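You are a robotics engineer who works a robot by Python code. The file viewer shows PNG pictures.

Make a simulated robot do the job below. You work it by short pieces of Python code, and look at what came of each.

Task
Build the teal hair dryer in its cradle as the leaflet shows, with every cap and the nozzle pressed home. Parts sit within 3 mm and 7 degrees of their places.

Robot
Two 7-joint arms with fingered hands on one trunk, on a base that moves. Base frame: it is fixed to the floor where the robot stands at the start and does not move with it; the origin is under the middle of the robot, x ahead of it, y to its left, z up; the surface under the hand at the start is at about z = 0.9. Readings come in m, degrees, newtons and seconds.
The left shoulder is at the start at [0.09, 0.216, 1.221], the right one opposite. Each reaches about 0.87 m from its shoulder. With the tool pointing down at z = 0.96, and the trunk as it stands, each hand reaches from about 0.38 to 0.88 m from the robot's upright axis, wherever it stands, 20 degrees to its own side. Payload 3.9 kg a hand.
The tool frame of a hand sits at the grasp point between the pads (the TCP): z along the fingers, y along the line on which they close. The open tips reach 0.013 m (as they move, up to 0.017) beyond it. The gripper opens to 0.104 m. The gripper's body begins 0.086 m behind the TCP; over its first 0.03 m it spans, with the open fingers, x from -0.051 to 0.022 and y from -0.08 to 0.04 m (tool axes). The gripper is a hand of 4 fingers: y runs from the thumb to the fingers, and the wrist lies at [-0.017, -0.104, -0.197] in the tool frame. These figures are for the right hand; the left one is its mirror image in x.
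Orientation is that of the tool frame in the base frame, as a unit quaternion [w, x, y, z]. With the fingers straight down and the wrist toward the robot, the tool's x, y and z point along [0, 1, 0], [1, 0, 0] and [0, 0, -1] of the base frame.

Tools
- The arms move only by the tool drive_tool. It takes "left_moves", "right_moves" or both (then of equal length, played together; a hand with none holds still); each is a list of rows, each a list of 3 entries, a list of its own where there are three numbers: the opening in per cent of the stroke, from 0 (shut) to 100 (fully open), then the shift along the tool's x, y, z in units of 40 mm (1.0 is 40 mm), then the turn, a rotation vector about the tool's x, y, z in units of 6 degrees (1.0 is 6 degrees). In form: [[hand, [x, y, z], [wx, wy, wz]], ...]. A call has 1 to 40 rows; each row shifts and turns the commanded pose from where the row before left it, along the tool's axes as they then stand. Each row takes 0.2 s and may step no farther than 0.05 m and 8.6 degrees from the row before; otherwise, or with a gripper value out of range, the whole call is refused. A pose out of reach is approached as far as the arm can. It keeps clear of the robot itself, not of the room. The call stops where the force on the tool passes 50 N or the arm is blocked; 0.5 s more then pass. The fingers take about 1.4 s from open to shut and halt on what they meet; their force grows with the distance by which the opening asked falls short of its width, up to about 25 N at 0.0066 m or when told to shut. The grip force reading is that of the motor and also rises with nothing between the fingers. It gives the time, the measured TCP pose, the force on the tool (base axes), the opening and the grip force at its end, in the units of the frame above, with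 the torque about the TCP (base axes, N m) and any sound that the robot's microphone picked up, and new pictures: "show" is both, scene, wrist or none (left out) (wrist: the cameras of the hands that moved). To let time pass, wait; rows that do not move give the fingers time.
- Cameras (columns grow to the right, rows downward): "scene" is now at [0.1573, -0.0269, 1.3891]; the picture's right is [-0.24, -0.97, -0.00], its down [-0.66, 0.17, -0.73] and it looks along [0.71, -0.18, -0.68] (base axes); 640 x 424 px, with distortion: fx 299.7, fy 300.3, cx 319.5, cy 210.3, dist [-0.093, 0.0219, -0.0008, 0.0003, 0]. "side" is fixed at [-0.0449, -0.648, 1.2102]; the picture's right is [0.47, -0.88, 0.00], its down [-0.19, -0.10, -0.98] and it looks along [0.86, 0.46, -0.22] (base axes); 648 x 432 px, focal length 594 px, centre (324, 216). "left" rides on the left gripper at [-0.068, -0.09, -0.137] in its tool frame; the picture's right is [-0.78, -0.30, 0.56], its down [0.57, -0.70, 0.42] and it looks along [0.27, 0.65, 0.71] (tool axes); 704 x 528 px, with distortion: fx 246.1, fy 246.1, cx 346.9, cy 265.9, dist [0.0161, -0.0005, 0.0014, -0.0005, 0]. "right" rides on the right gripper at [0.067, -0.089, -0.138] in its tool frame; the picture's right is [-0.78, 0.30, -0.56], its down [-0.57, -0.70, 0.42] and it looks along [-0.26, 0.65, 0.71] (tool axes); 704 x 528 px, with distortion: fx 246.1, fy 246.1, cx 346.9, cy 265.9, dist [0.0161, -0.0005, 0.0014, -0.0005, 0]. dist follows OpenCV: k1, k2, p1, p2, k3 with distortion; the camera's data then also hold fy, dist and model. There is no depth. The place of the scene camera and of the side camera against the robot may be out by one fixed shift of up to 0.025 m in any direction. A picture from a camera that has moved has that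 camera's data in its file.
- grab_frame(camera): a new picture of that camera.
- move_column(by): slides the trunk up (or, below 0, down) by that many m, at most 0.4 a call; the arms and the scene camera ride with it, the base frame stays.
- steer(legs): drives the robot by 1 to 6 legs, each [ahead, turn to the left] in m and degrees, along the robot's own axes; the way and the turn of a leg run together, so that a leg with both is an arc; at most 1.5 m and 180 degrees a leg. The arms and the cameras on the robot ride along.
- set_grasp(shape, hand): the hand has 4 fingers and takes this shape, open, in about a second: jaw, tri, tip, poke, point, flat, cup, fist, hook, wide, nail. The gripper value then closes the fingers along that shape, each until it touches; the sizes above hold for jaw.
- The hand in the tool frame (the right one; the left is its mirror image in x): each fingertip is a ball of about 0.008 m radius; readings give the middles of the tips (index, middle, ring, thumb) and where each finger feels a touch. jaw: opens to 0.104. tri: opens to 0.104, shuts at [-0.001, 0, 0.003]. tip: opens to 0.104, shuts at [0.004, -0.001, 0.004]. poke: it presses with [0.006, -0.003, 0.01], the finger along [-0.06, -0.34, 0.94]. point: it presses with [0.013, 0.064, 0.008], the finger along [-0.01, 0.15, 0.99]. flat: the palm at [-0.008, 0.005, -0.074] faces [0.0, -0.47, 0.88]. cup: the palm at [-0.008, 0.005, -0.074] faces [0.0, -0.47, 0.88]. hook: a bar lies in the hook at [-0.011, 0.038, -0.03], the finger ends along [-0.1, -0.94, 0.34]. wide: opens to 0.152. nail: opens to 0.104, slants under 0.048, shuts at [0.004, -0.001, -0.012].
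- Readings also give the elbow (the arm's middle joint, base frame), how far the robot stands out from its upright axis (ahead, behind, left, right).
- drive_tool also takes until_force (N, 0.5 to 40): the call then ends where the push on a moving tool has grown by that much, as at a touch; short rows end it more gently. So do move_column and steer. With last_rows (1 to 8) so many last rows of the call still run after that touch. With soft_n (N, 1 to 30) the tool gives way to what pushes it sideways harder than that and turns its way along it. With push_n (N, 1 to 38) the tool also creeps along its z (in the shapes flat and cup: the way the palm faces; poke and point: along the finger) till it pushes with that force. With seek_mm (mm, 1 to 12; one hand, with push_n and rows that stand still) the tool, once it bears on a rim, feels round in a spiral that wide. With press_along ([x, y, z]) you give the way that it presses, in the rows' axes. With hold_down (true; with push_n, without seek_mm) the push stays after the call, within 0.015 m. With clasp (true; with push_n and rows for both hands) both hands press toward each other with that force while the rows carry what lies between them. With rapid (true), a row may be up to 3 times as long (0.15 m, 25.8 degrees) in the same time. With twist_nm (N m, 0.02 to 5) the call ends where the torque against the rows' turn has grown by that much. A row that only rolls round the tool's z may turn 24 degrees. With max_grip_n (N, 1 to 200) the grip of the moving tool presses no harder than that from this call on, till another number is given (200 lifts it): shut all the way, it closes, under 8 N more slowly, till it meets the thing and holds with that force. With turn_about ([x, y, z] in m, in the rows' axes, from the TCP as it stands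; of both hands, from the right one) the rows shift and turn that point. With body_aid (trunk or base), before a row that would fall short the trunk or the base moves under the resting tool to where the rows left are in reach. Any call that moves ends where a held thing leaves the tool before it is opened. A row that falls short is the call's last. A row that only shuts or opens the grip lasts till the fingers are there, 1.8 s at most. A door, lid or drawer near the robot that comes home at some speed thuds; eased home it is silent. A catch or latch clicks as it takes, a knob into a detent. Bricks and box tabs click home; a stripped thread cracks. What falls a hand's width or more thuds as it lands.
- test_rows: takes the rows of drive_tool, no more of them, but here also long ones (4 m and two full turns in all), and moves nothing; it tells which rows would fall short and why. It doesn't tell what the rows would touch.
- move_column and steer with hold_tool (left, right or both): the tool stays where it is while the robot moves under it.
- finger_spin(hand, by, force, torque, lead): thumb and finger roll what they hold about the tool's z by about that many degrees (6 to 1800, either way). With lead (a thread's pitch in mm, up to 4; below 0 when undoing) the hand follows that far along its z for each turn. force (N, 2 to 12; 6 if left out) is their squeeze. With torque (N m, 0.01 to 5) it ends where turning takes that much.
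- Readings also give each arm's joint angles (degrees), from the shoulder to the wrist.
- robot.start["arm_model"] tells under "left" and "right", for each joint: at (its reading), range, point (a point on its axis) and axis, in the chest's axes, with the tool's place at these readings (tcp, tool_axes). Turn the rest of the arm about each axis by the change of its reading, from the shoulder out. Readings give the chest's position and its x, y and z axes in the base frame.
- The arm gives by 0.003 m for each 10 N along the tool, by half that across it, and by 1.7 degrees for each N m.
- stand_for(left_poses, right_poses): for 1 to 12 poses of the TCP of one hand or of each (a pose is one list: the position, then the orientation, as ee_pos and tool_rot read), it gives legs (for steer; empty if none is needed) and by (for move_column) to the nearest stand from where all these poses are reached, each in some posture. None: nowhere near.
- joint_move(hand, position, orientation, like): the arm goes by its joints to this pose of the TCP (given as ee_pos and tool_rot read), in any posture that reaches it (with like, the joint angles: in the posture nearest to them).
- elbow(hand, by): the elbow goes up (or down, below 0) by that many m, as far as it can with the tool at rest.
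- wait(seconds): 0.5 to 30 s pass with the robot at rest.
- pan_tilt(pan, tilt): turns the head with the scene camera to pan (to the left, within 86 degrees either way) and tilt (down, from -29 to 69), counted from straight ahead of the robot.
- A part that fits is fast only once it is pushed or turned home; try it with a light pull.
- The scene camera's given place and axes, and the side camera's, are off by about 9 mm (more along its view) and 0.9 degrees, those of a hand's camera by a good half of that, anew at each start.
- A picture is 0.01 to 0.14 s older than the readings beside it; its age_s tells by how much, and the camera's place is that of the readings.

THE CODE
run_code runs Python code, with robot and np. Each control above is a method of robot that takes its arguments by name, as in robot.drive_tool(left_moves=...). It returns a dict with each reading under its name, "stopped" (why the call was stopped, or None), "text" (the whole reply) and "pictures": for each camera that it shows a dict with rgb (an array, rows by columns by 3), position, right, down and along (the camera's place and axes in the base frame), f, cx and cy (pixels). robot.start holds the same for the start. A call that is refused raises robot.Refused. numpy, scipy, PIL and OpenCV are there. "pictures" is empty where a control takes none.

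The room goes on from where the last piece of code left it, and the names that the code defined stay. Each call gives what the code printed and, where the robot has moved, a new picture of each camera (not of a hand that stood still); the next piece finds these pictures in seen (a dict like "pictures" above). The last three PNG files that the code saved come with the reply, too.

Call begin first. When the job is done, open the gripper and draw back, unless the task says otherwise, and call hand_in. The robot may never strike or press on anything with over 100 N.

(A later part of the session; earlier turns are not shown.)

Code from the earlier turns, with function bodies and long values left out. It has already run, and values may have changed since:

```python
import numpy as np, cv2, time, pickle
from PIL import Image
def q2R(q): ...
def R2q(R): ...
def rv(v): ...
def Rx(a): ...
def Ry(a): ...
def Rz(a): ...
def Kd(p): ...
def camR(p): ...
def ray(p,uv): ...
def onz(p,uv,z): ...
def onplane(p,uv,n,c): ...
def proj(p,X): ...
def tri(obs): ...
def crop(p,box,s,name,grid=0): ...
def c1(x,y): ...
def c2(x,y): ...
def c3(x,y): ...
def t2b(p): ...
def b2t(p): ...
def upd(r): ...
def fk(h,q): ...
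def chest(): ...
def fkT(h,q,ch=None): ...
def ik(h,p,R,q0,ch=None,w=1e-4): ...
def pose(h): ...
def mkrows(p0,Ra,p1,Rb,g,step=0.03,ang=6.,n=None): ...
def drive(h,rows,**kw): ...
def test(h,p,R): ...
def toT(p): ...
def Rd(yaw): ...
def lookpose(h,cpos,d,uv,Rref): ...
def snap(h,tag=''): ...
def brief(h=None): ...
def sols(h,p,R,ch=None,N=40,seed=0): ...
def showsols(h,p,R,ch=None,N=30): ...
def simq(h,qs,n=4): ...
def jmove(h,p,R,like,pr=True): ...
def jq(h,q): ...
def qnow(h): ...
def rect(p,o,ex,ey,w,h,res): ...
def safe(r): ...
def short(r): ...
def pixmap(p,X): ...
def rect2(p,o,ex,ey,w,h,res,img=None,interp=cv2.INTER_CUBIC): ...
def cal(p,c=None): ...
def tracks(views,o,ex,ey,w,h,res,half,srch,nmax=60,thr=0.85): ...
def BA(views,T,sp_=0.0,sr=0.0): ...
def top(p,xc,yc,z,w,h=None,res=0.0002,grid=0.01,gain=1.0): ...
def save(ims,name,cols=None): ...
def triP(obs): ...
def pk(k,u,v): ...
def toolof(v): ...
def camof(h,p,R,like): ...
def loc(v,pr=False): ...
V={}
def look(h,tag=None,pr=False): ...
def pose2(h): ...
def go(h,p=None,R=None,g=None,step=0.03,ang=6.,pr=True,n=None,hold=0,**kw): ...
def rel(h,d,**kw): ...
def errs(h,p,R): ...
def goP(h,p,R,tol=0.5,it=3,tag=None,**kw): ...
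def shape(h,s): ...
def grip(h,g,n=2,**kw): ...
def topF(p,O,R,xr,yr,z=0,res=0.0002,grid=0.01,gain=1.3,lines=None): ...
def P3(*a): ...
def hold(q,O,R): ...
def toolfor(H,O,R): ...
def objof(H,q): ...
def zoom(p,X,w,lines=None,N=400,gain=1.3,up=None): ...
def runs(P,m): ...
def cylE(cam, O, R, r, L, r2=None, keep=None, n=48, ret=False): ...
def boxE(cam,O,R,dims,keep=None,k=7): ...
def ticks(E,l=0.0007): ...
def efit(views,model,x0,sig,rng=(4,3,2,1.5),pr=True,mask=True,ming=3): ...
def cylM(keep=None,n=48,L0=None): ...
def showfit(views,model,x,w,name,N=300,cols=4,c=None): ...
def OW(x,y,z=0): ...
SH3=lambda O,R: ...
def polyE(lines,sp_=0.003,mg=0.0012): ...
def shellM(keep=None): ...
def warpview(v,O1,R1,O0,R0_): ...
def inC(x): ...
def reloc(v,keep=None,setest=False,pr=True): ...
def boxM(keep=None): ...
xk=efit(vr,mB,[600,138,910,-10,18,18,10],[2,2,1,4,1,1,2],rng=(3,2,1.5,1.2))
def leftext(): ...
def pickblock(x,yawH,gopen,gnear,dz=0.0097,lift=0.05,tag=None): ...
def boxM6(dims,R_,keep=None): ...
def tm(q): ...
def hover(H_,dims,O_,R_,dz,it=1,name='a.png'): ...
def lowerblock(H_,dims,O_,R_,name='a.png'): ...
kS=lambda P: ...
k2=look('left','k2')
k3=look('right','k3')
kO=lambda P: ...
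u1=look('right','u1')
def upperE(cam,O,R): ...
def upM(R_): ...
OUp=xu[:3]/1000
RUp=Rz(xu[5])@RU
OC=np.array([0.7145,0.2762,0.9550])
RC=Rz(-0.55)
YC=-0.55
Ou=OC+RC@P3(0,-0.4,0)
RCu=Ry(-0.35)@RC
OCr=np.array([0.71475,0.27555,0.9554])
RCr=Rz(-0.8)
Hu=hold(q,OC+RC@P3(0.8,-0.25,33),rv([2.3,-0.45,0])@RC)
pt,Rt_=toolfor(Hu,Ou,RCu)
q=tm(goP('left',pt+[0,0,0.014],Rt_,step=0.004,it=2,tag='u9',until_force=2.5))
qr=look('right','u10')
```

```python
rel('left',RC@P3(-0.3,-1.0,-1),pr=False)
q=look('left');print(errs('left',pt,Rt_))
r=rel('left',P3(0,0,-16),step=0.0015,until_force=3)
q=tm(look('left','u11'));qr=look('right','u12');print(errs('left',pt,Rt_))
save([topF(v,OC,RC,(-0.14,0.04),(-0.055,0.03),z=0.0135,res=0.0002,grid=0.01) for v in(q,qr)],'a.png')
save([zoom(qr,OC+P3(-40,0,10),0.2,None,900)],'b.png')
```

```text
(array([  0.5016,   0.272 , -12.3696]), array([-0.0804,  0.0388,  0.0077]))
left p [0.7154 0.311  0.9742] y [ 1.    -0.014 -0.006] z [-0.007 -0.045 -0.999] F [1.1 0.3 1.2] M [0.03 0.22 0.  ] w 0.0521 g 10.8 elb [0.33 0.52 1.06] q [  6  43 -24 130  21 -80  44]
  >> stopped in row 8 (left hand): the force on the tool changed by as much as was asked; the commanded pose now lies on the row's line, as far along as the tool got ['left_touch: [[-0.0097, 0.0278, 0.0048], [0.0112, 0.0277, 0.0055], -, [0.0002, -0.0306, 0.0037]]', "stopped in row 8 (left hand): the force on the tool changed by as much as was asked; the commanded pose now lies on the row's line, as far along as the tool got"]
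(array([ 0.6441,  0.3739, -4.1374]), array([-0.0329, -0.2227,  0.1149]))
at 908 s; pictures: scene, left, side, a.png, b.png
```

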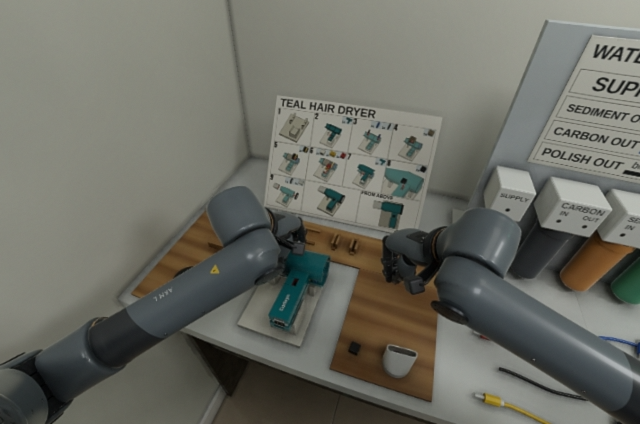

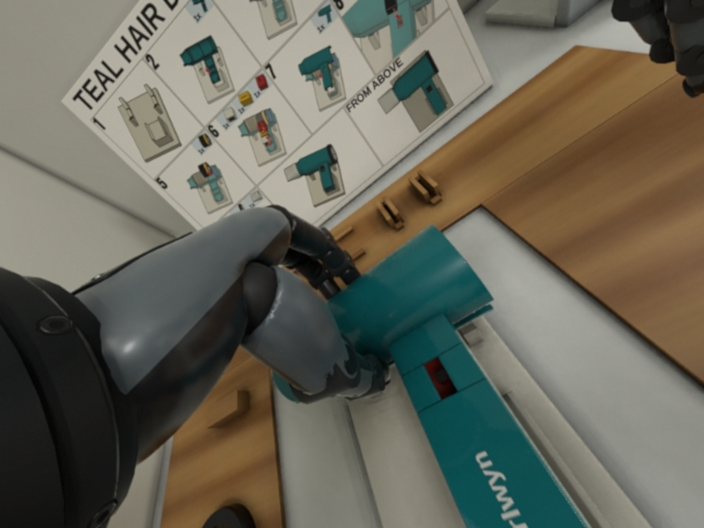

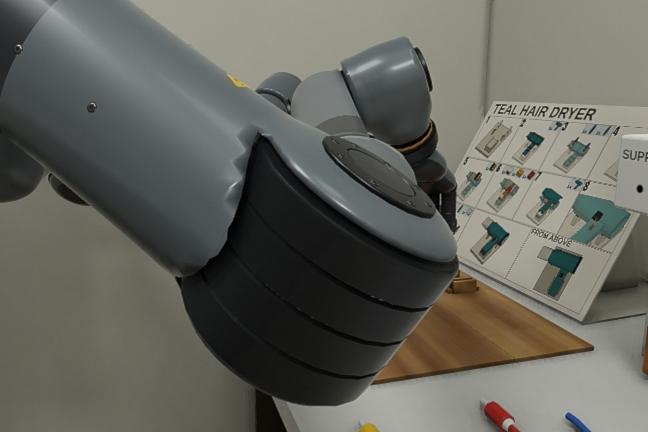

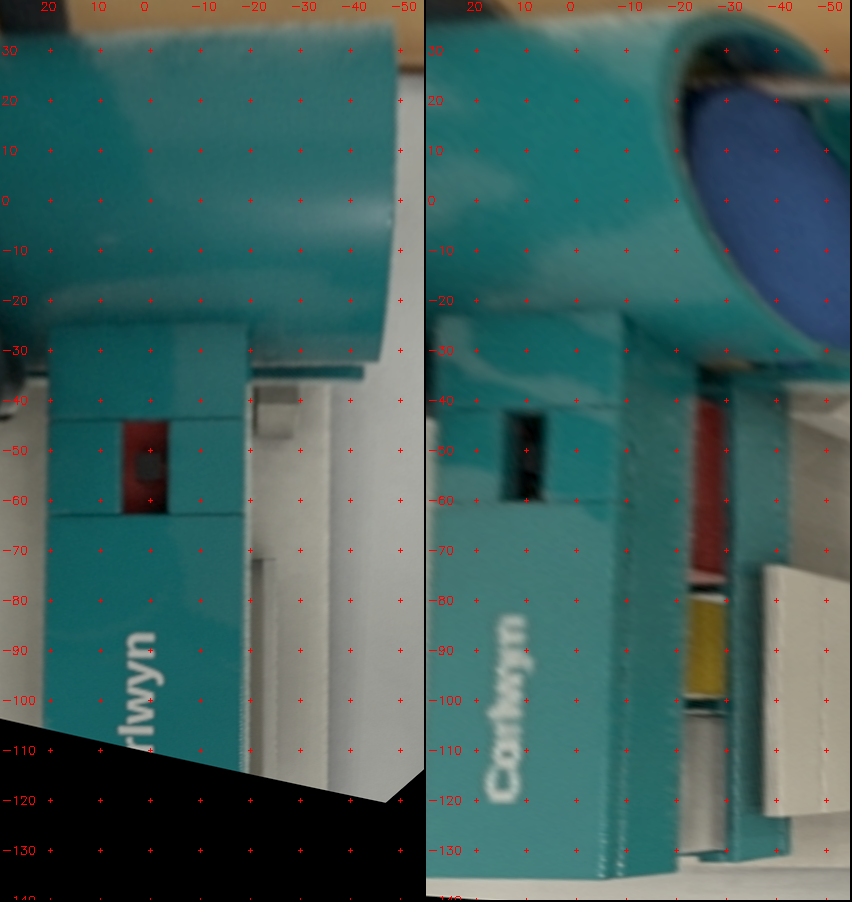

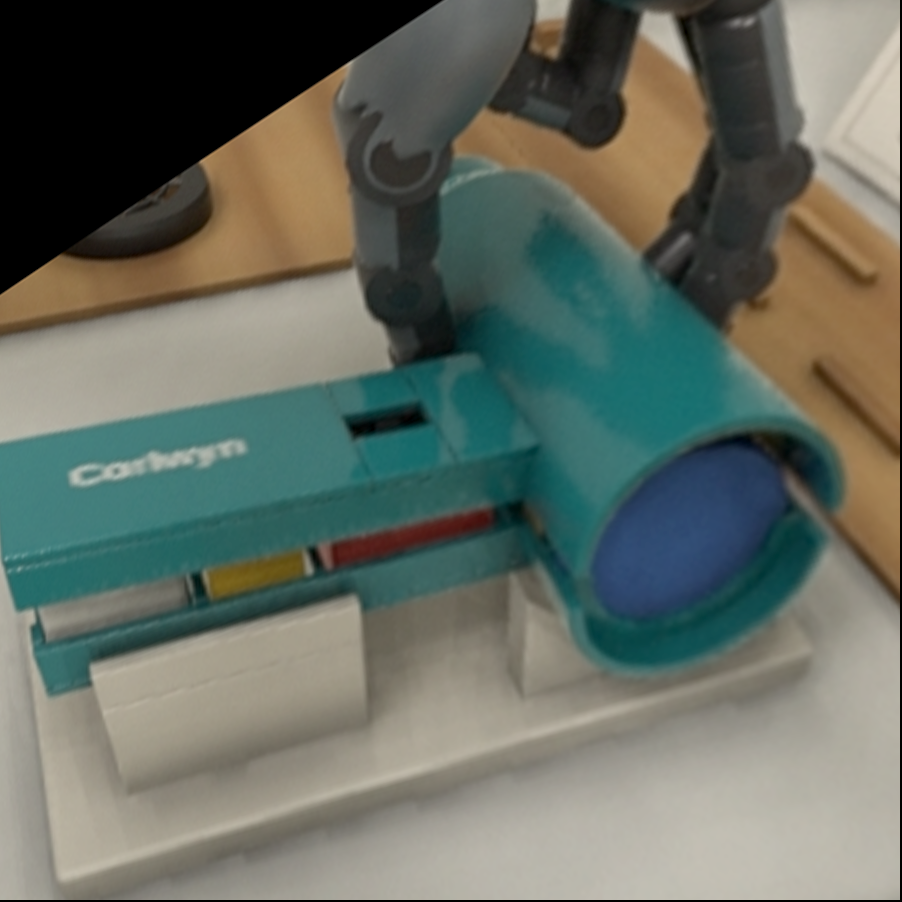

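```python
rel('left',P3(0,0,4),pr=False)
q=tm(look('left'));p_,R_=pose2('left')
go('left',p_+RC@P3(-0.7,0.1,0),Rz(-0.35)@R_,pr=False)
q=tm(look('left'));qr0=look('right');print(errs('left',pt,Rt_))
r=rel('left',P3(0,0,-12),step=0.0012,until_force=3)
q=tm(look('left','u11'));qr=look('right','u12');print(errs('left',pt,Rt_))
save([topF(v,OC,RC,(-0.14,0.04),(-0.055,0.03),z=0.0135,res=0.0002,grid=0.01) for v in(q,qr0,qr)],'a.png')
save([zoom(qr,OC+P3(-40,0,10),0.2,None,900)],'b.png')
```

```text
(array([ 1.4068, -0.4352, -7.6475]), array([-0.0718,  0.0697,  0.501 ]))
left p [0.7154 0.3098 0.9689] y [ 1.    -0.023  0.006] z [ 0.005 -0.048 -0.999] F [2.6 0.5 2.1] M [ 0.03 -0.09  0.02] w 0.0513 g 11.3 elb [0.33 0.51 1.06] q [  5  43 -25 129  20 -79  44]
  >> stopped in row 10 (left hand): the force on the tool changed by as much as was asked; the commanded pose now lies on the row's line, as far along as the tool got ['left_touch: [[-0.0096, 0.0279, 0.0049], [0.0108, 0.0276, 0.0053], -, [0.0, -0.0302, 0.0041]]', 'heard: snap', "stopped in row 10 (left hand): the force on the tool changed by as much as was asked; the commanded pose now lies on the row's line, as far along as the tool got"]
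(array([ 0.6659, -0.3188,  0.361 ]), array([-0.0133,  0.3224,  0.5198]))
at 923 s; pictures: scene, left, side, a.png, b.png
```

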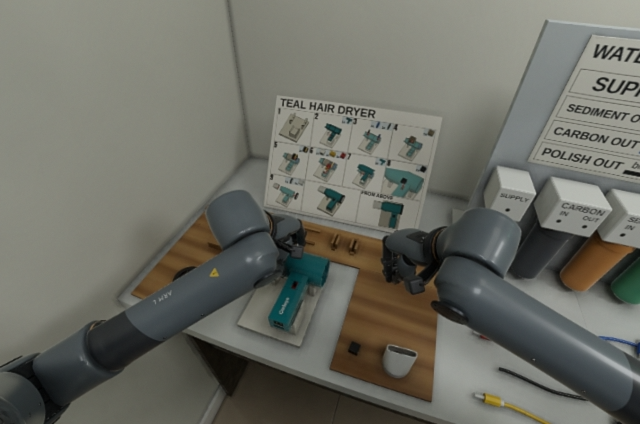

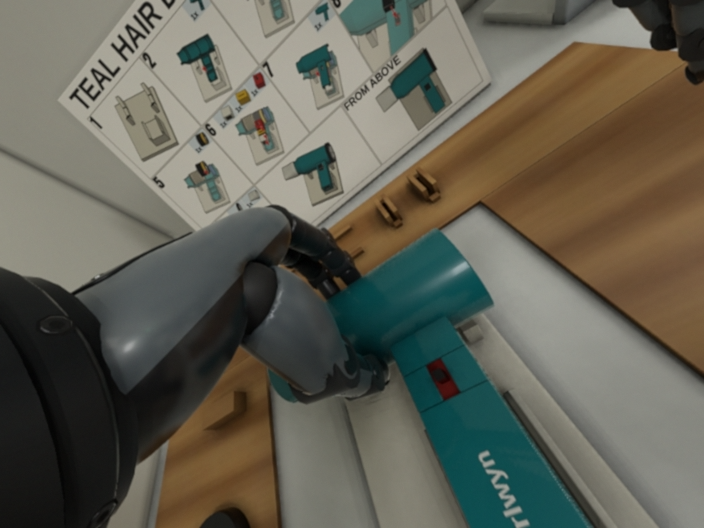

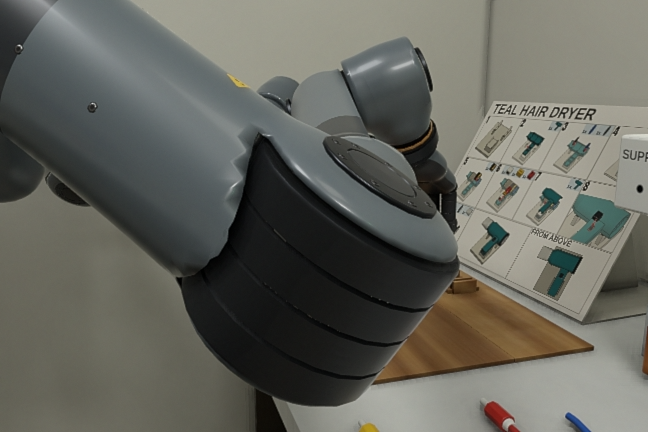

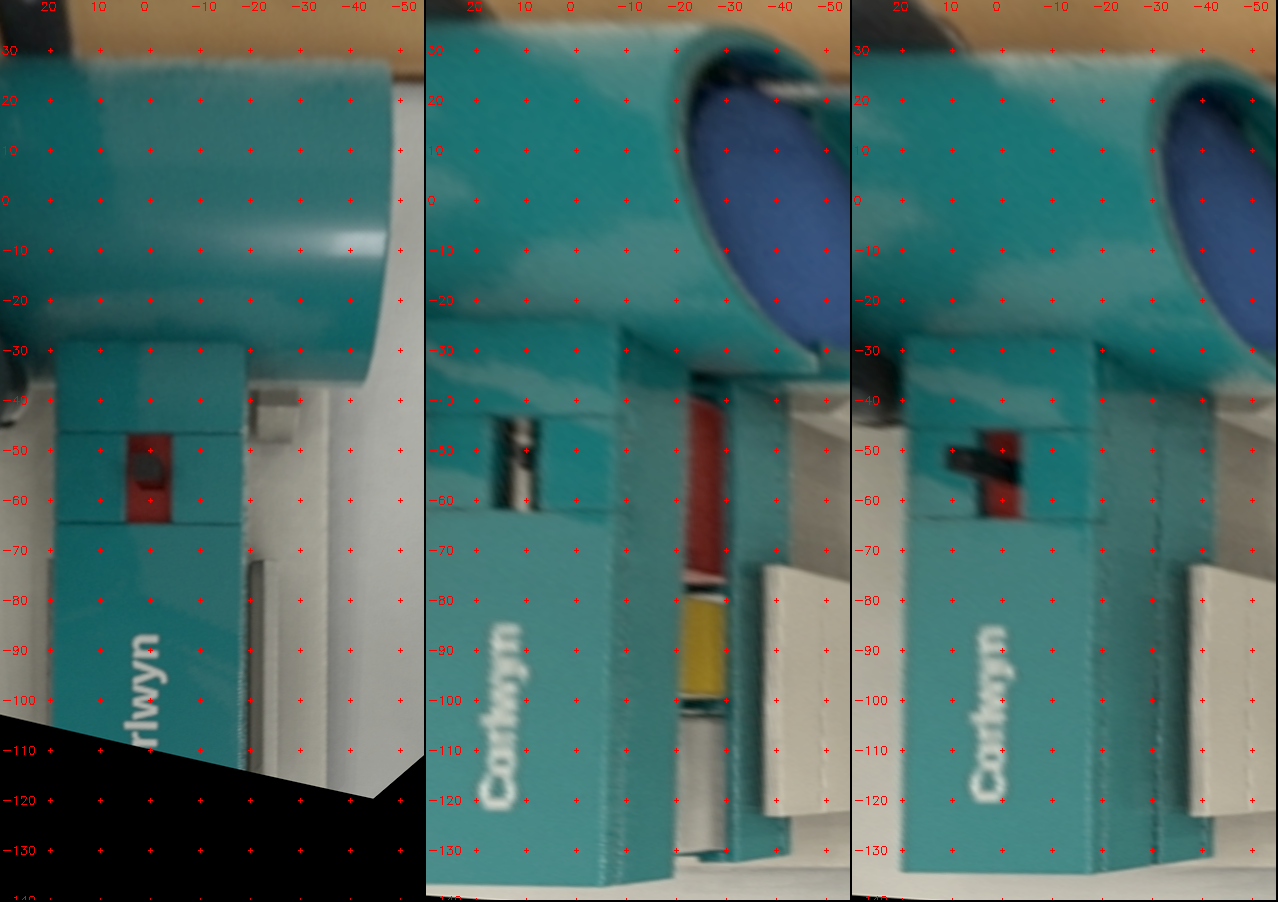

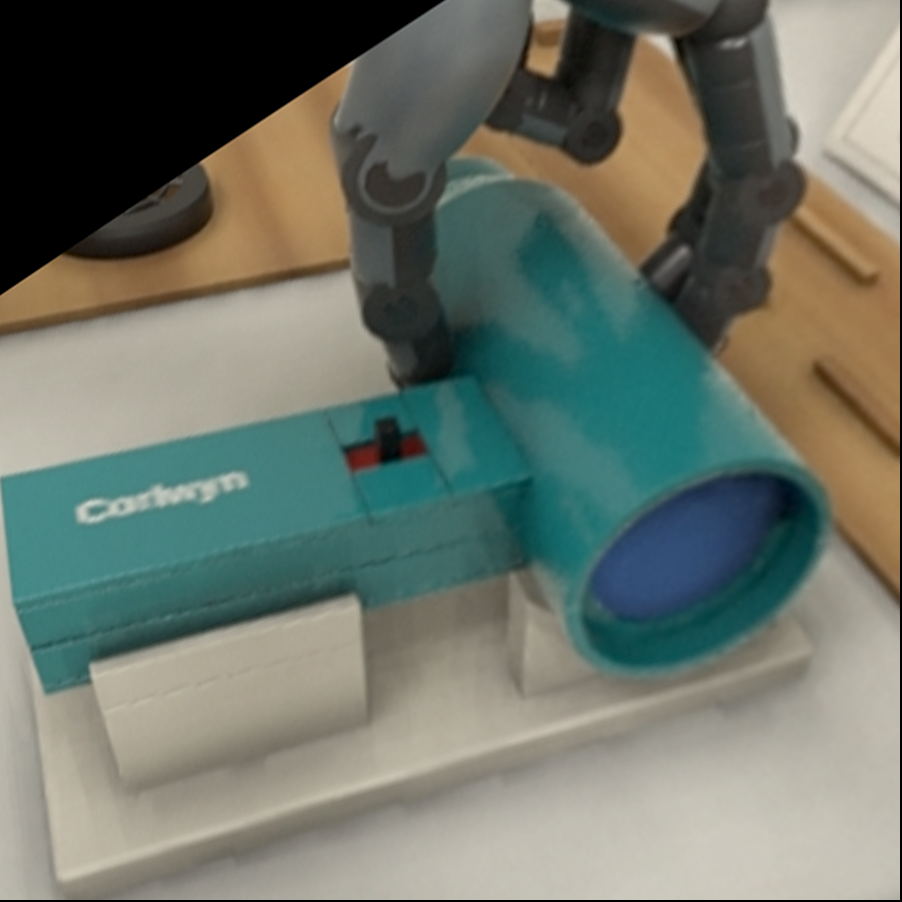

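```python
grip('left',74,n=3)
rel('left',P3(0,0,50),step=0.012,pr=False)
go('right',(0.72,0.03,1.03),Rd(40),pr=False)
grip('left',3,n=4,max_grip_n=15)
def press(h,X,F,R_,up=0.02):
    go(h,np.array(X)+[0,0,up+0.0125],R_,step=0.015,pr=False)
    r=go(h,np.array(X)+[0,0,0.0125-0.008],R_,step=0.002,until_force=F,pr=False);brief(h);q=look(h);print('tip z',q['tp'][2]-0.0125,'expected',X[2])
    rel(h,[0,0,up+0.005],step=0.01,pr=False)
press('left',OC+RC@P3(0,20,31),12,Rd(0))
go('left',OC+RC@P3(-100,0,60),Rd(-45),pr=False)
press('left',OC+RC@P3(-100,0,14),12,Rd(-45))
```

```text
left p [0.715  0.3098 0.9684] y [ 1.    -0.021 -0.006] z [-0.007 -0.05  -0.999] F [-1.4 -0.5 -0.4] M [-0.01  0.01  0.  ] w 0.0776 g 0.1 elb [0.33 0.51 1.05] q [  6  43 -24 129  20 -79  44]
  tips [[-11, 46, 4], [11, 46, 4], [30, -7, -55], [1, -48, 4]]
left p [0.715  0.31   1.0197] y [ 1.    -0.021 -0.006] z [-0.007 -0.05  -0.999] F [ 0.2  0.3 -0.3] M [0.01 0.02 0.03] w 0.0023 g 0.0 elb [0.35 0.52 1.06] q [ 10  44 -21 133  26 -87  44]
  tips [[-8, 8, 4], [12, 10, 4], [30, -7, -55], [0, -10, 4]]
left p [0.7144 0.2944 0.9982] y [1.    0.003 0.009] z [ 0.009  0.001 -1.   ] F [0.1 1.8 3.3] M [ 0.04 -0.04 -0.05] w 0.0021 g 0.1 elb [0.35 0.51 1.06] q [ 11  42 -28 131  18 -86  47]
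  >> stopped in row 15 (left hand): the force on the tool changed by as much as was asked; the commanded pose now lies on the row's line, as far along as the tool got ['left_touch: [-, [0.0131, 0.007, 0.013], -, -]', "stopped in row 15 (left hand): the force on the tool changed by as much as was asked; the commanded pose now lies on the row's line, as far along as the tool got"]
left p [0.7144 0.2944 0.9982] y [1.    0.003 0.009] z [ 0.009  0.001 -1.   ] F [0.1 1.8 3.3] M [ 0.04 -0.04 -0.05] w 0.0021 g 0.1 elb [0.35 0.51 1.06] q [ 11  42 -28 131  18 -86  47]
  >> stopped in row 15 (left hand): the force on the tool changed by as much as was asked; the commanded pose now lies on the row's line, as far along as the tool got ['left_touch: [-, [0.0131, 0.007, 0.013], -, -]', "stopped in row 15 (left hand): the force on the tool changed by as much as was asked; the commanded pose now lies on the row's line, as far along as the tool got"]
tip z 0.9858434772233761 expected 0.986
left p [0.6142 0.2764 0.9833] y [ 0.707 -0.707 -0.004] z [-0.003  0.003 -1.   ] F [0.3 0.1 1.9] M [0. 0. 0.] w 0.0049 g 0.1 elb [0.26 0.38 0.99] q [ -8  12  -9 142  31 -98 -21]
  >> stopped in row 15 (left hand): the force on the tool changed by as much as was asked; the commanded pose now lies on the row's line, as far along as the tool got ['left_touch: [-, -, -, [-0.0038, -0.0145, 0.0131]]', "stopped in row 15 (left hand): the force on the tool changed by as much as was asked; the commanded pose now lies on the row's line, as far along as the tool got"]
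left p [0.6142 0.2764 0.9833] y [ 0.707 -0.707 -0.004] z [-0.003  0.003 -1.   ] F [0.3 0.1 1.9] M [0. 0. 0.] w 0.0049 g 0.1 elb [0.26 0.38 0.99] q [ -8  12  -9 142  31 -98 -21]
  >> stopped in row 15 (left hand): the force on the tool changed by as much as was asked; the commanded pose now lies on the row's line, as far along as the tool got ['left_touch: [-, -, -, [-0.0038, -0.0145, 0.0131]]', "stopped in row 15 (left hand): the force on the tool changed by as much as was asked; the commanded pose now lies on the row's line, as far along as the tool got"]
tip z 0.9702448581325922 expected 0.969
at 953 s; pictures: scene, right, left, side
```

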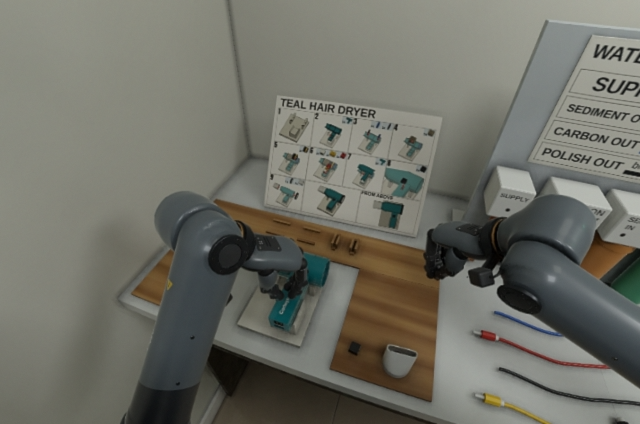

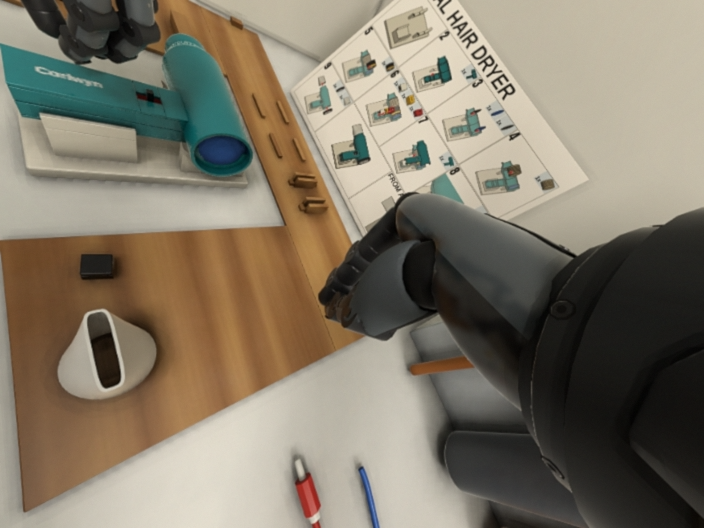

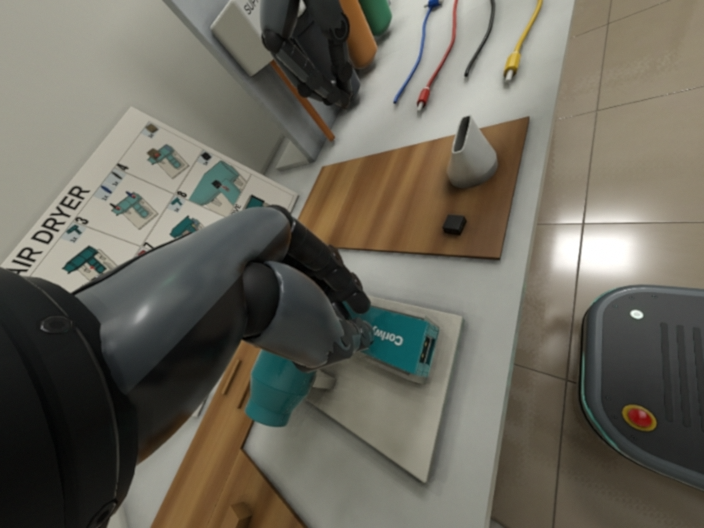

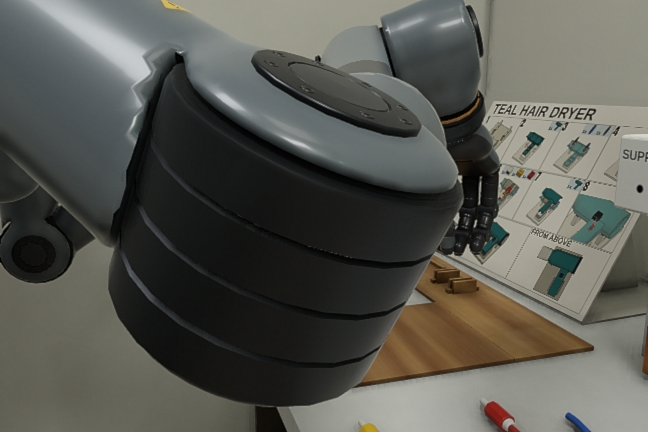

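```python
go('left',(0.68,0.28,1.03),Rd(-20),g=34,pr=False)
go('left',(0.72,0.33,1.01),Rd(0));l1=look('left','l1')
go('right',(0.72,0.13,1.0),Rd(40));l2=look('right','l2')
go('left',(0.78,0.36,1.02),Rd(0));l3=look('left','l3')
go('right',(0.735,0.19,1.0),Rd(20));l4=look('right','l4')
vv=[l1,l2,l3,l4]
xu2=efit(vv,upM(RC),np.r_[OC*1000,0,0,0],[1,1,.5,.2,.3,.5],rng=(2,1.5,1.2));print(inC(xu2))
mL=boxM(lambda P:P[:,2]>OC[2]+0.0145)
xl=efit(vv,mL,np.r_[(OC+RC@P3(-54,-0.9,15))*1000,YC,5,5,10],[1.5,1.5,2,2,.5,.5,.1],rng=(1.5,1.2,1));print(inC(xl))
save([zoom(v,xl[:3]/1000,0.03,ticks(mL(v['position'],xl),0.0002),350,gain=2) for v in vv]+[zoom(v,xl[:3]/1000,0.03,None,350,gain=2) for v in vv],'a.png',4)
```

```text
left p [0.7207 0.3299 1.0114] y [ 1.    -0.004 -0.002] z [-0.002  0.001 -1.   ] F [ 0.2  0.3 -1. ] M [ 0.01 -0.05  0.02] w 0.0333 g 0.1 elb [0.35 0.39 1.  ] q [  7  13 -10 128   5 -96  17]
right p [0.7225 0.1289 1.0005] y [ 0.764  0.645 -0.004] z [-0.002 -0.004 -1.   ] F [ 0.8 -0.6 -1.2] M [ 0.02 -0.01  0.  ] w 0.0 g 25.3 elb [ 0.49 -0.26  1.12] q [ 42  40 -55 121  36 -72  38]
left p [0.7808 0.3606 1.0202] y [ 1.     0.003 -0.002] z [-0.002  0.001 -1.   ] F [-0.6 -0.4 -0.7] M [ 0.03 -0.03  0.  ] w 0.0333 g 0.1 elb [0.39 0.4  1.01] q [ 16  15  -5 116  10 -94  14]
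right p [0.7341 0.1915 1.0009] y [0.94  0.342 0.004] z [ 0.003  0.003 -1.   ] F [-0.  -0.4  0.2] M [-0.06 -0.01  0.  ] w 0.0 g 24.9 elb [ 0.52 -0.17  1.1 ] q [ 47  24 -60 109  22 -85  60]
fit [713.96 275.59 954.5   -0.28  -0.03  -0.7 ] n [108, 110, 76, 108] res 0.37
[-0.54 -0.62 -0.5 ]
fit [660.09 275.73 970.96  -5.6    5.07   6.05  10.  ] n [40, 35, 27, 37] res 0.41
[-54.4   -0.99  15.96]
at 967 s; pictures: scene, right, left, side, a.png
```

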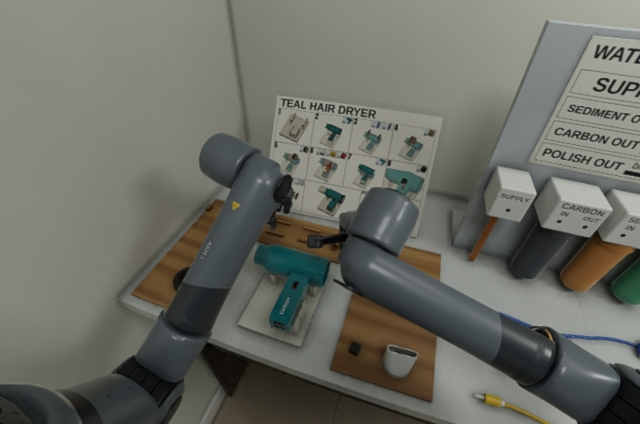

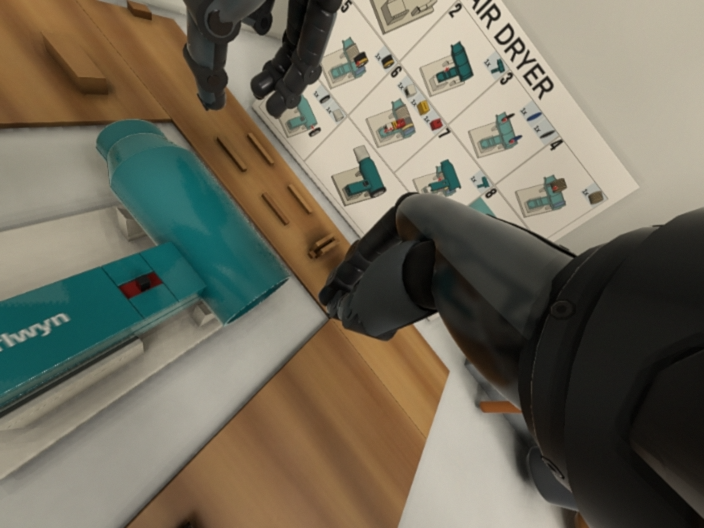

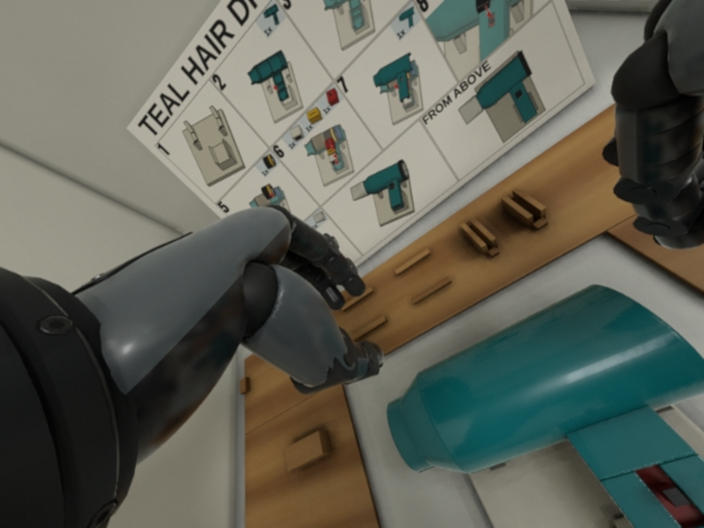

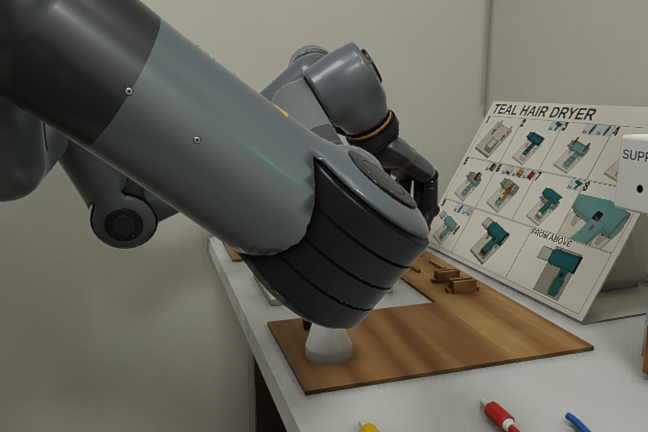

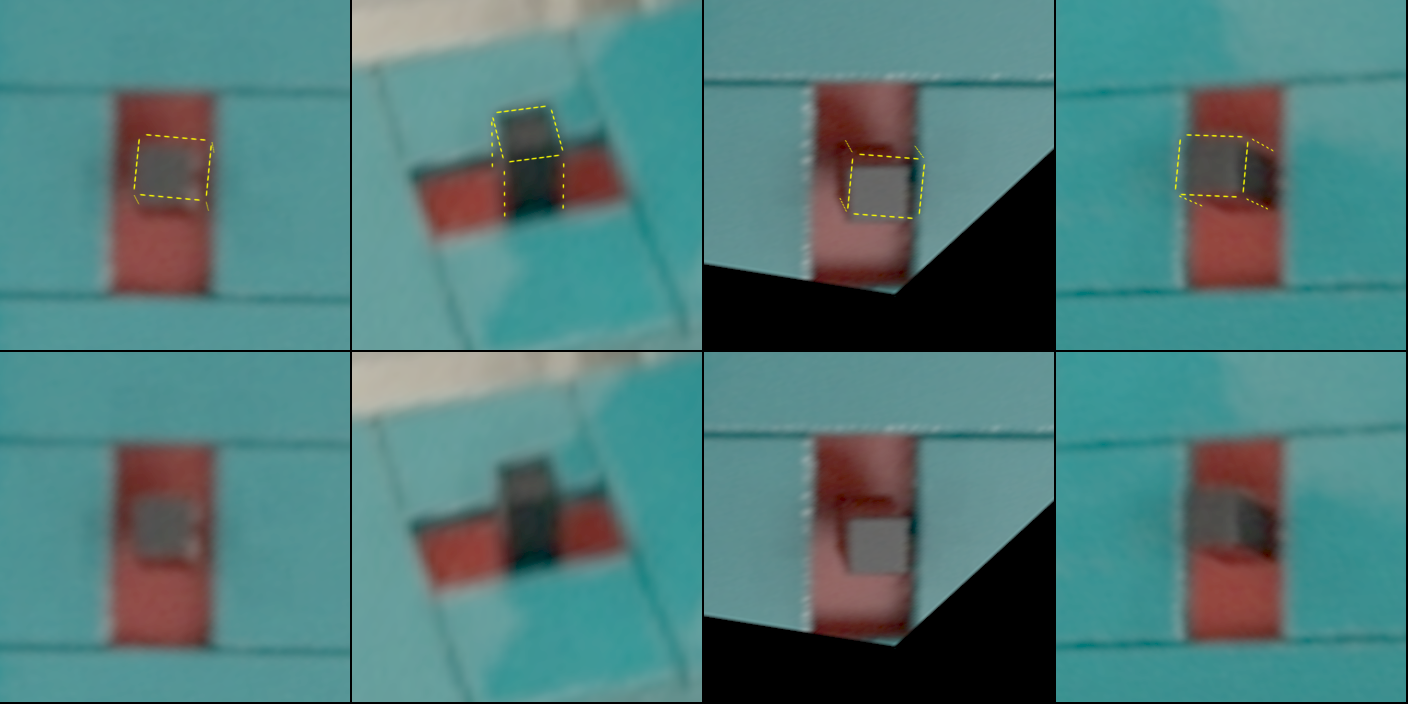

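```python
import inspect
go('right',(0.72,0.10,1.07),Rd(25),step=0.02)
V['m1']=look('right')
go('right',(0.72,0.0,1.07),Rd(30),step=0.02)
V['m2']=look('right')
import os;print(os.getcwd(),[f for f in os.listdir('.') if f.endswith('png')][:60])
```

```text
right p [0.7204 0.0995 1.0701] y [0.907 0.422 0.   ] z [ 0.  0. -1.] F [-0.6  0.3  0.5] M [-0.02  0.01  0.01] w 0.0 g 25.3 elb [ 0.5  -0.25  1.12] q [ 43  39 -47 127  35 -89  50]
right p [0.7185 0.0015 1.0694] y [ 0.868  0.497 -0.004] z [-0.001 -0.006 -1.   ] F [-0.3 -0.8 -0.5] M [-0.01 -0.01 -0.01] w 0.0 g 25.0 elb [ 0.44 -0.32  1.14] q [ 30  53 -32 134  46 -81  36]
/workdir/runs/start0 ['a.png', 'c.png', 'b.png']
at 970 s; pictures: scene, right, side
```

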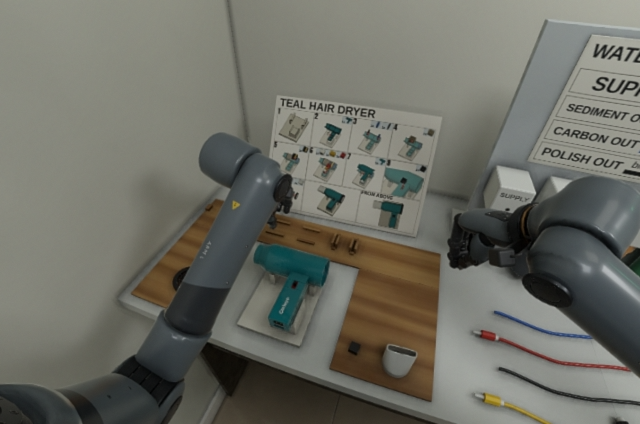

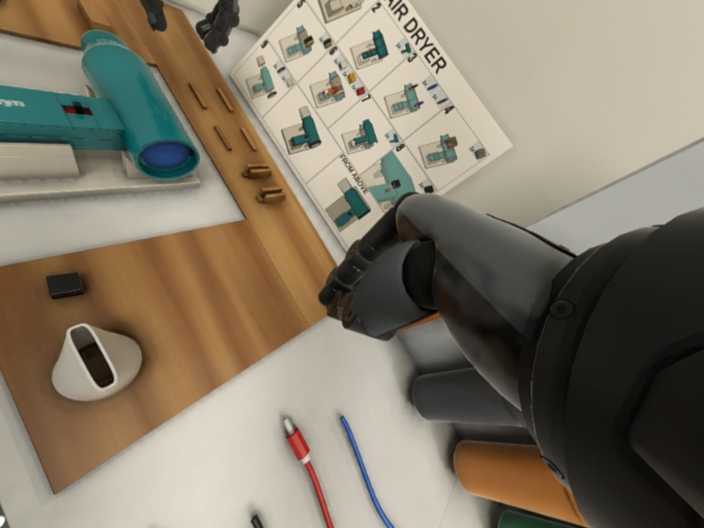

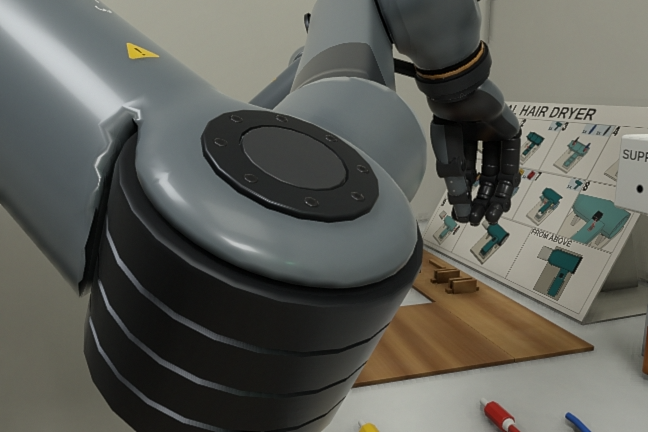

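```python
names=[k for k in globals() if not k.startswith('_')]
print([k for k in names if callable(globals()[k]) and getattr(globals()[k],'__module__',None) in (None,'__main__',go.__module__)])
q=V['m1'];print(q['position'],q['tp'])
ims=[zoom(V[k],P3(599.6,139.6,911),0.05,None,400,gain=1.8) for k in ['m1','m2']]+[zoom(V[k],P3(597,59,932),0.09,None,400) for k in ['m1','m2']]
save(ims,'a.png',2)
for k in V: print(k,np.round(V[k]['position'],3),end='; ')
```

```text
['crop', 'q2R', 'R2q', 'rv', 'Rx', 'Ry', 'Rz', 'Kd', 'camR', 'ray', 'onz', 'onplane', 'proj', 'tri', 'c1', 'c2', 'c3', 't2b', 'b2t', 'upd', 'fk', 'chest', 'fkT', 'ik', 'pose', 'brief', 'mkrows', 'drive', 'go', 'test', 'toT', 'Rd', 'lookpose', 'snap', 'sols', 'showsols', 'simq', 'jmove', 'jq', 'qnow', 'rect', 'safe', 'short', 'pixmap', 'rect2', 'cal', 'tracks', 'BA', 'top', 'save', 'triP', 'pk', 'toolof', 'camof', 'loc', 'look', 'pose2', 'rel', 'errs', 'goP', 'shape', 'grip', 'topF', 'P3', 'hold', 'toolfor', 'objof', 'zoom', 'runs', 'cylE', 'boxE', 'ticks', 'efit', 'cylM', 'showfit', 'mC', 'OW', 'mA', 'SH3', 'polyE', 'shellM', 'warpview', 'reloc', 'inC', 'mU', 'boxM', 'mB', 'leftext', 'pickblock', 'boxM6', 'm6', 'tm', 'hover', 'kS', 'lowerblock', 'kO', 'mL', 'upperE', 'upM', 'press', 'f']
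[0.6113 0.1128 1.2127] [0.7203 0.0988 1.0701]
s1 [0.783 0.456 1.124]; s2 [0.716 0.5   1.114]; s3 [0.767 0.48  1.073]; s4 [0.769 0.482 1.073]; s5 [0.769 0.483 1.098]; s6 [0.63  0.249 1.11 ]; s7 [0.649 0.035 1.182]; s8 [0.63  0.248 1.091]; s9 [0.65  0.035 1.182]; c1 [0.658 0.299 1.15 ]; d1 [0.773 0.298 1.15 ]; d2 [0.747 0.316 1.148]; d3 [0.765 0.26  1.149]; b1 [0.783 0.282 1.122]; b2 [0.783 0.282 1.089]; b3 [0.783 0.282 1.089]; b4 [0.783 0.282 1.133]; b5 [0.651 0.331 1.143]; b6 [0.558 0.23  1.152]; b7 [0.654 0.33  1.111]; b8 [0.558 0.23  1.152]; g2 [0.784 0.326 1.089]; g3 [0.558 0.23  1.152]; g4 [0.784 0.327 1.089]; g5 [0.784 0.327 1.135]; g6 [0.654 0.429 1.138]; g7 [0.535 0.297 1.152]; g8 [0.651 0.433 1.118]; g9 [0.535 0.297 1.152]; h1 [0.652 0.433 1.158]; h2 [0.535 0.297 1.152]; h3 [0.71  0.371 1.155]; h4 [0.536 0.297 1.152]; h5 [0.539 0.192 1.182]; h6 [0.704 0.318 1.155]; e1 [0.764 0.335 1.085]; e2 [0.764 0.335 1.1  ]; e3 [0.63  0.258 1.162]; e4 [0.571 0.095 1.182]; h7 [0.63  0.256 1.161]; f1 [0.762 0.253 1.085]; f2 [0.762 0.253 1.099]; f3 [0.629 0.21  1.162]; f4 [0.571 0.095 1.182]; i1 [0.673 0.294 1.158]; w1 [0.707 0.418 1.137]; w2 [0.643 0.445 1.12 ]; w3 [0.522 0.464 1.071]; w4 [0.647 0.149 1.13 ]; w5 [0.665 0.063 1.105]; w6 [ 0.602 -0.122  1.203]; j1 [0.574 0.319 1.16 ]; j2 [0.584 0.291 1.159]; j3 [0.571 0.115 1.148]; j4 [0.584 0.272 1.161]; k1 [0.62  0.285 1.17 ]; k2 [0.624 0.303 1.163]; k5 [0.657 0.377 1.165]; k3 [0.59  0.123 1.152]; k4 [0.622 0.185 1.162]; u1 [0.701 0.028 1.144]; u2 [0.767 0.11  1.141]; u3 [0.775 0.015 1.059]; u4 [0.774 0.015 1.074]; u5 [0.632 0.249 1.144]; u6 [0.602 0.083 1.141]; u7 [0.632 0.249 1.144]; u8 [0.602 0.083 1.141]; u9 [0.631 0.255 1.126]; u10 [0.602 0.083 1.141]; u11 [0.629 0.256 1.111]; u12 [0.602 0.083 1.141]; l1 [0.635 0.267 1.15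 ]; l2 [0.613 0.112 1.143]; l3 [0.696 0.297 1.16 ]; l4 [0.628 0.215 1.143]; m1 [0.611 0.113 1.213]; m2 [0.608 0.005 1.212];
at 970 s; pictures: a.png
```

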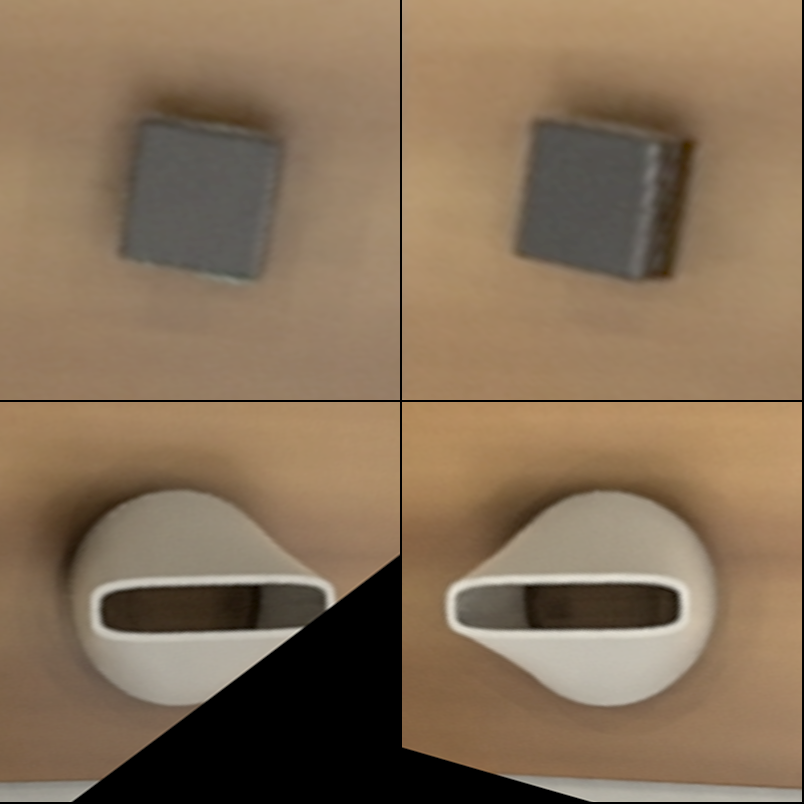

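```python
for k in ['b2','u3','g2']:
    Image.fromarray(V[k]['rgb']).save('t_%s.png'%k)
def lz(k,X,w,N=600): return zoom(V[k],np.array(X),w,None,N,gain=1.2,up=np.array([0,0,1.]))
ims=[]
for k in ['b2','u3']:
    try: ims.append(lz(k,(0.945,0.28,0.97),0.30,800))
    except Exception as e: print(e)
save(ims,'a.png')
```

```text
at 970 s; pictures: t_u3.png, t_g2.png, a.png
```

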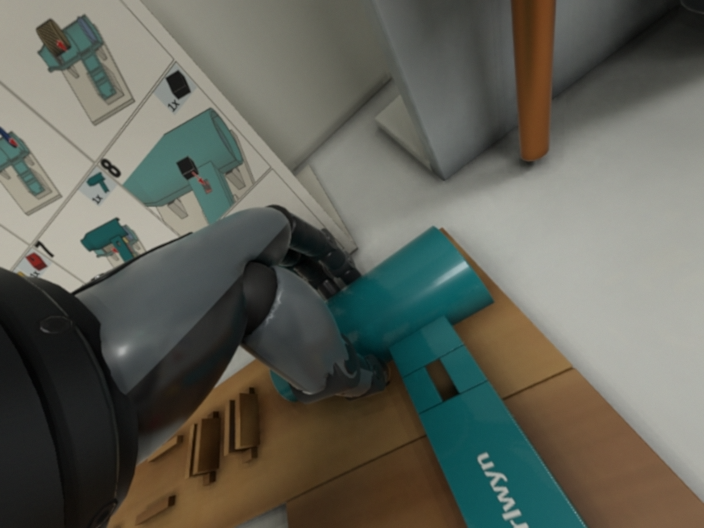

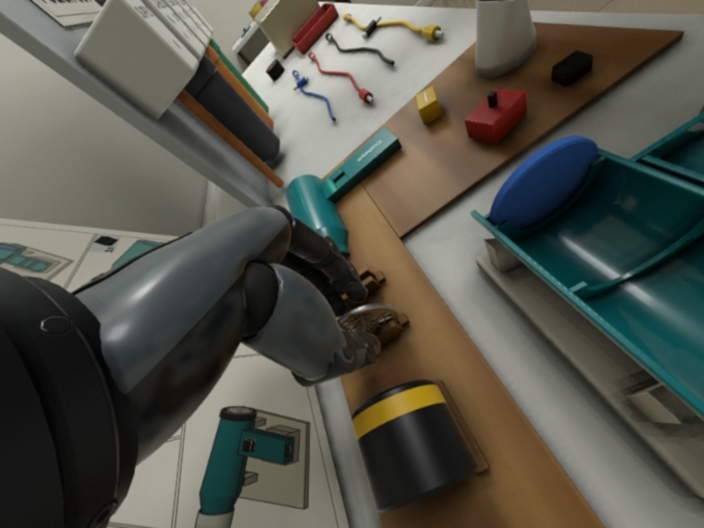

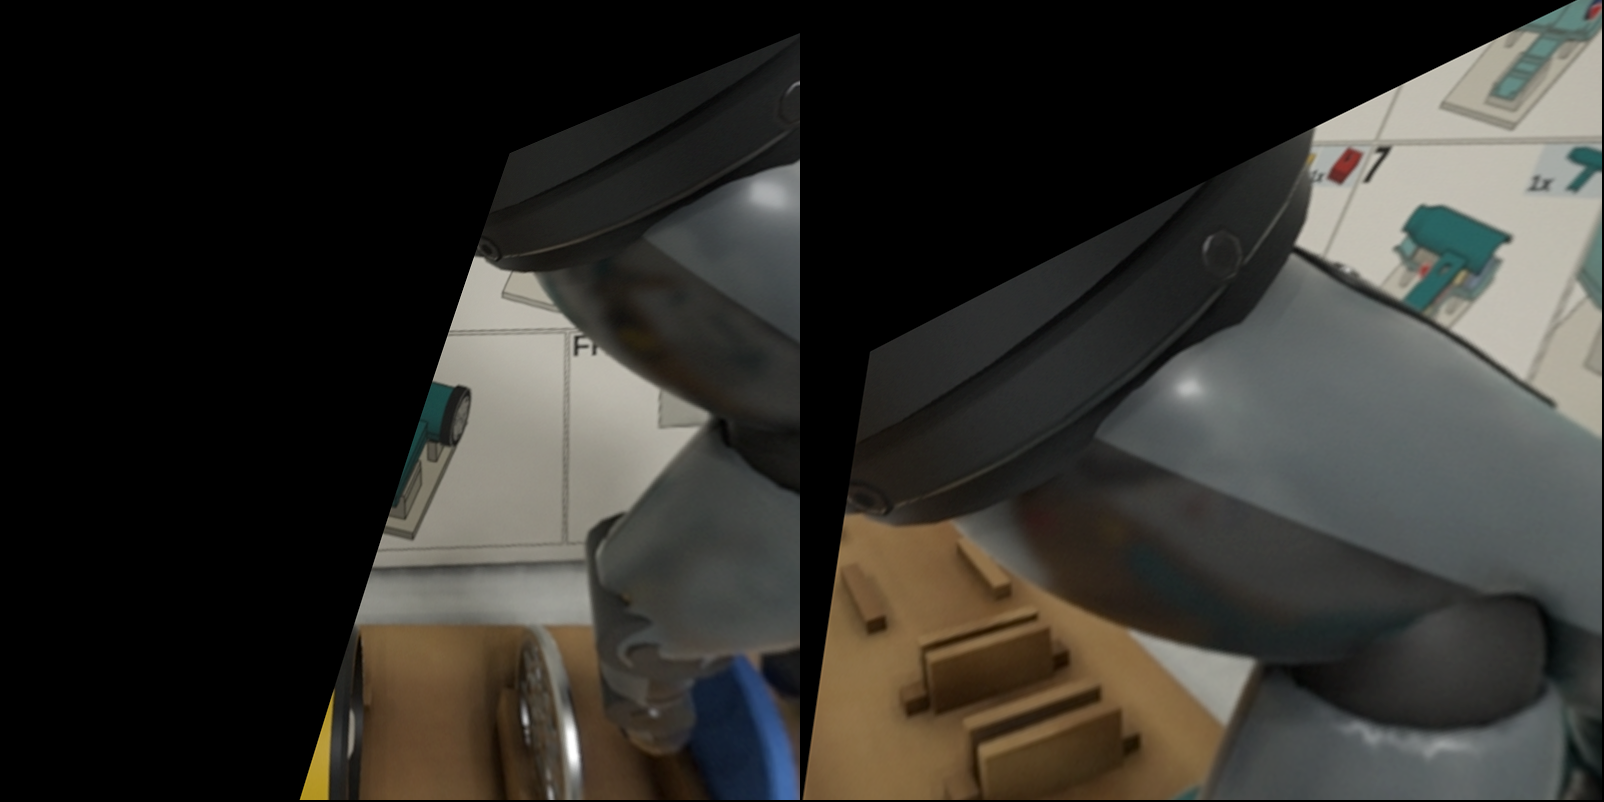

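```python
print(xk)
vs=[V['m1'],V['m2'],V['w4'],V['w5'],V['g2'],V['l2'],V['k3'],V['j3']]
mb=boxM()
x0=np.array([599.6,139.6,911.5,-9.8,17.5,17.5,12.])
xk2=efit(vs,mb,x0,[2,2,2,3,2,2,2],rng=(2,1.5,1.2))
print(np.round(xk2,1))
showfit(vs,mb,xk2,0.045,'a.png',N=350)
```

```text
[599.5617 139.5609 910.8103  -9.8012  17.5136  17.4672  12.6222]
fit [599.96 139.3  910.98  -8.89  17.41  17.96  11.67] n [52, 63, 28, 0, 39, 48, 49, 63] res 0.28
[600.  139.3 911.   -8.9  17.4  18.   11.7]
at 970 s; pictures: a.png
```

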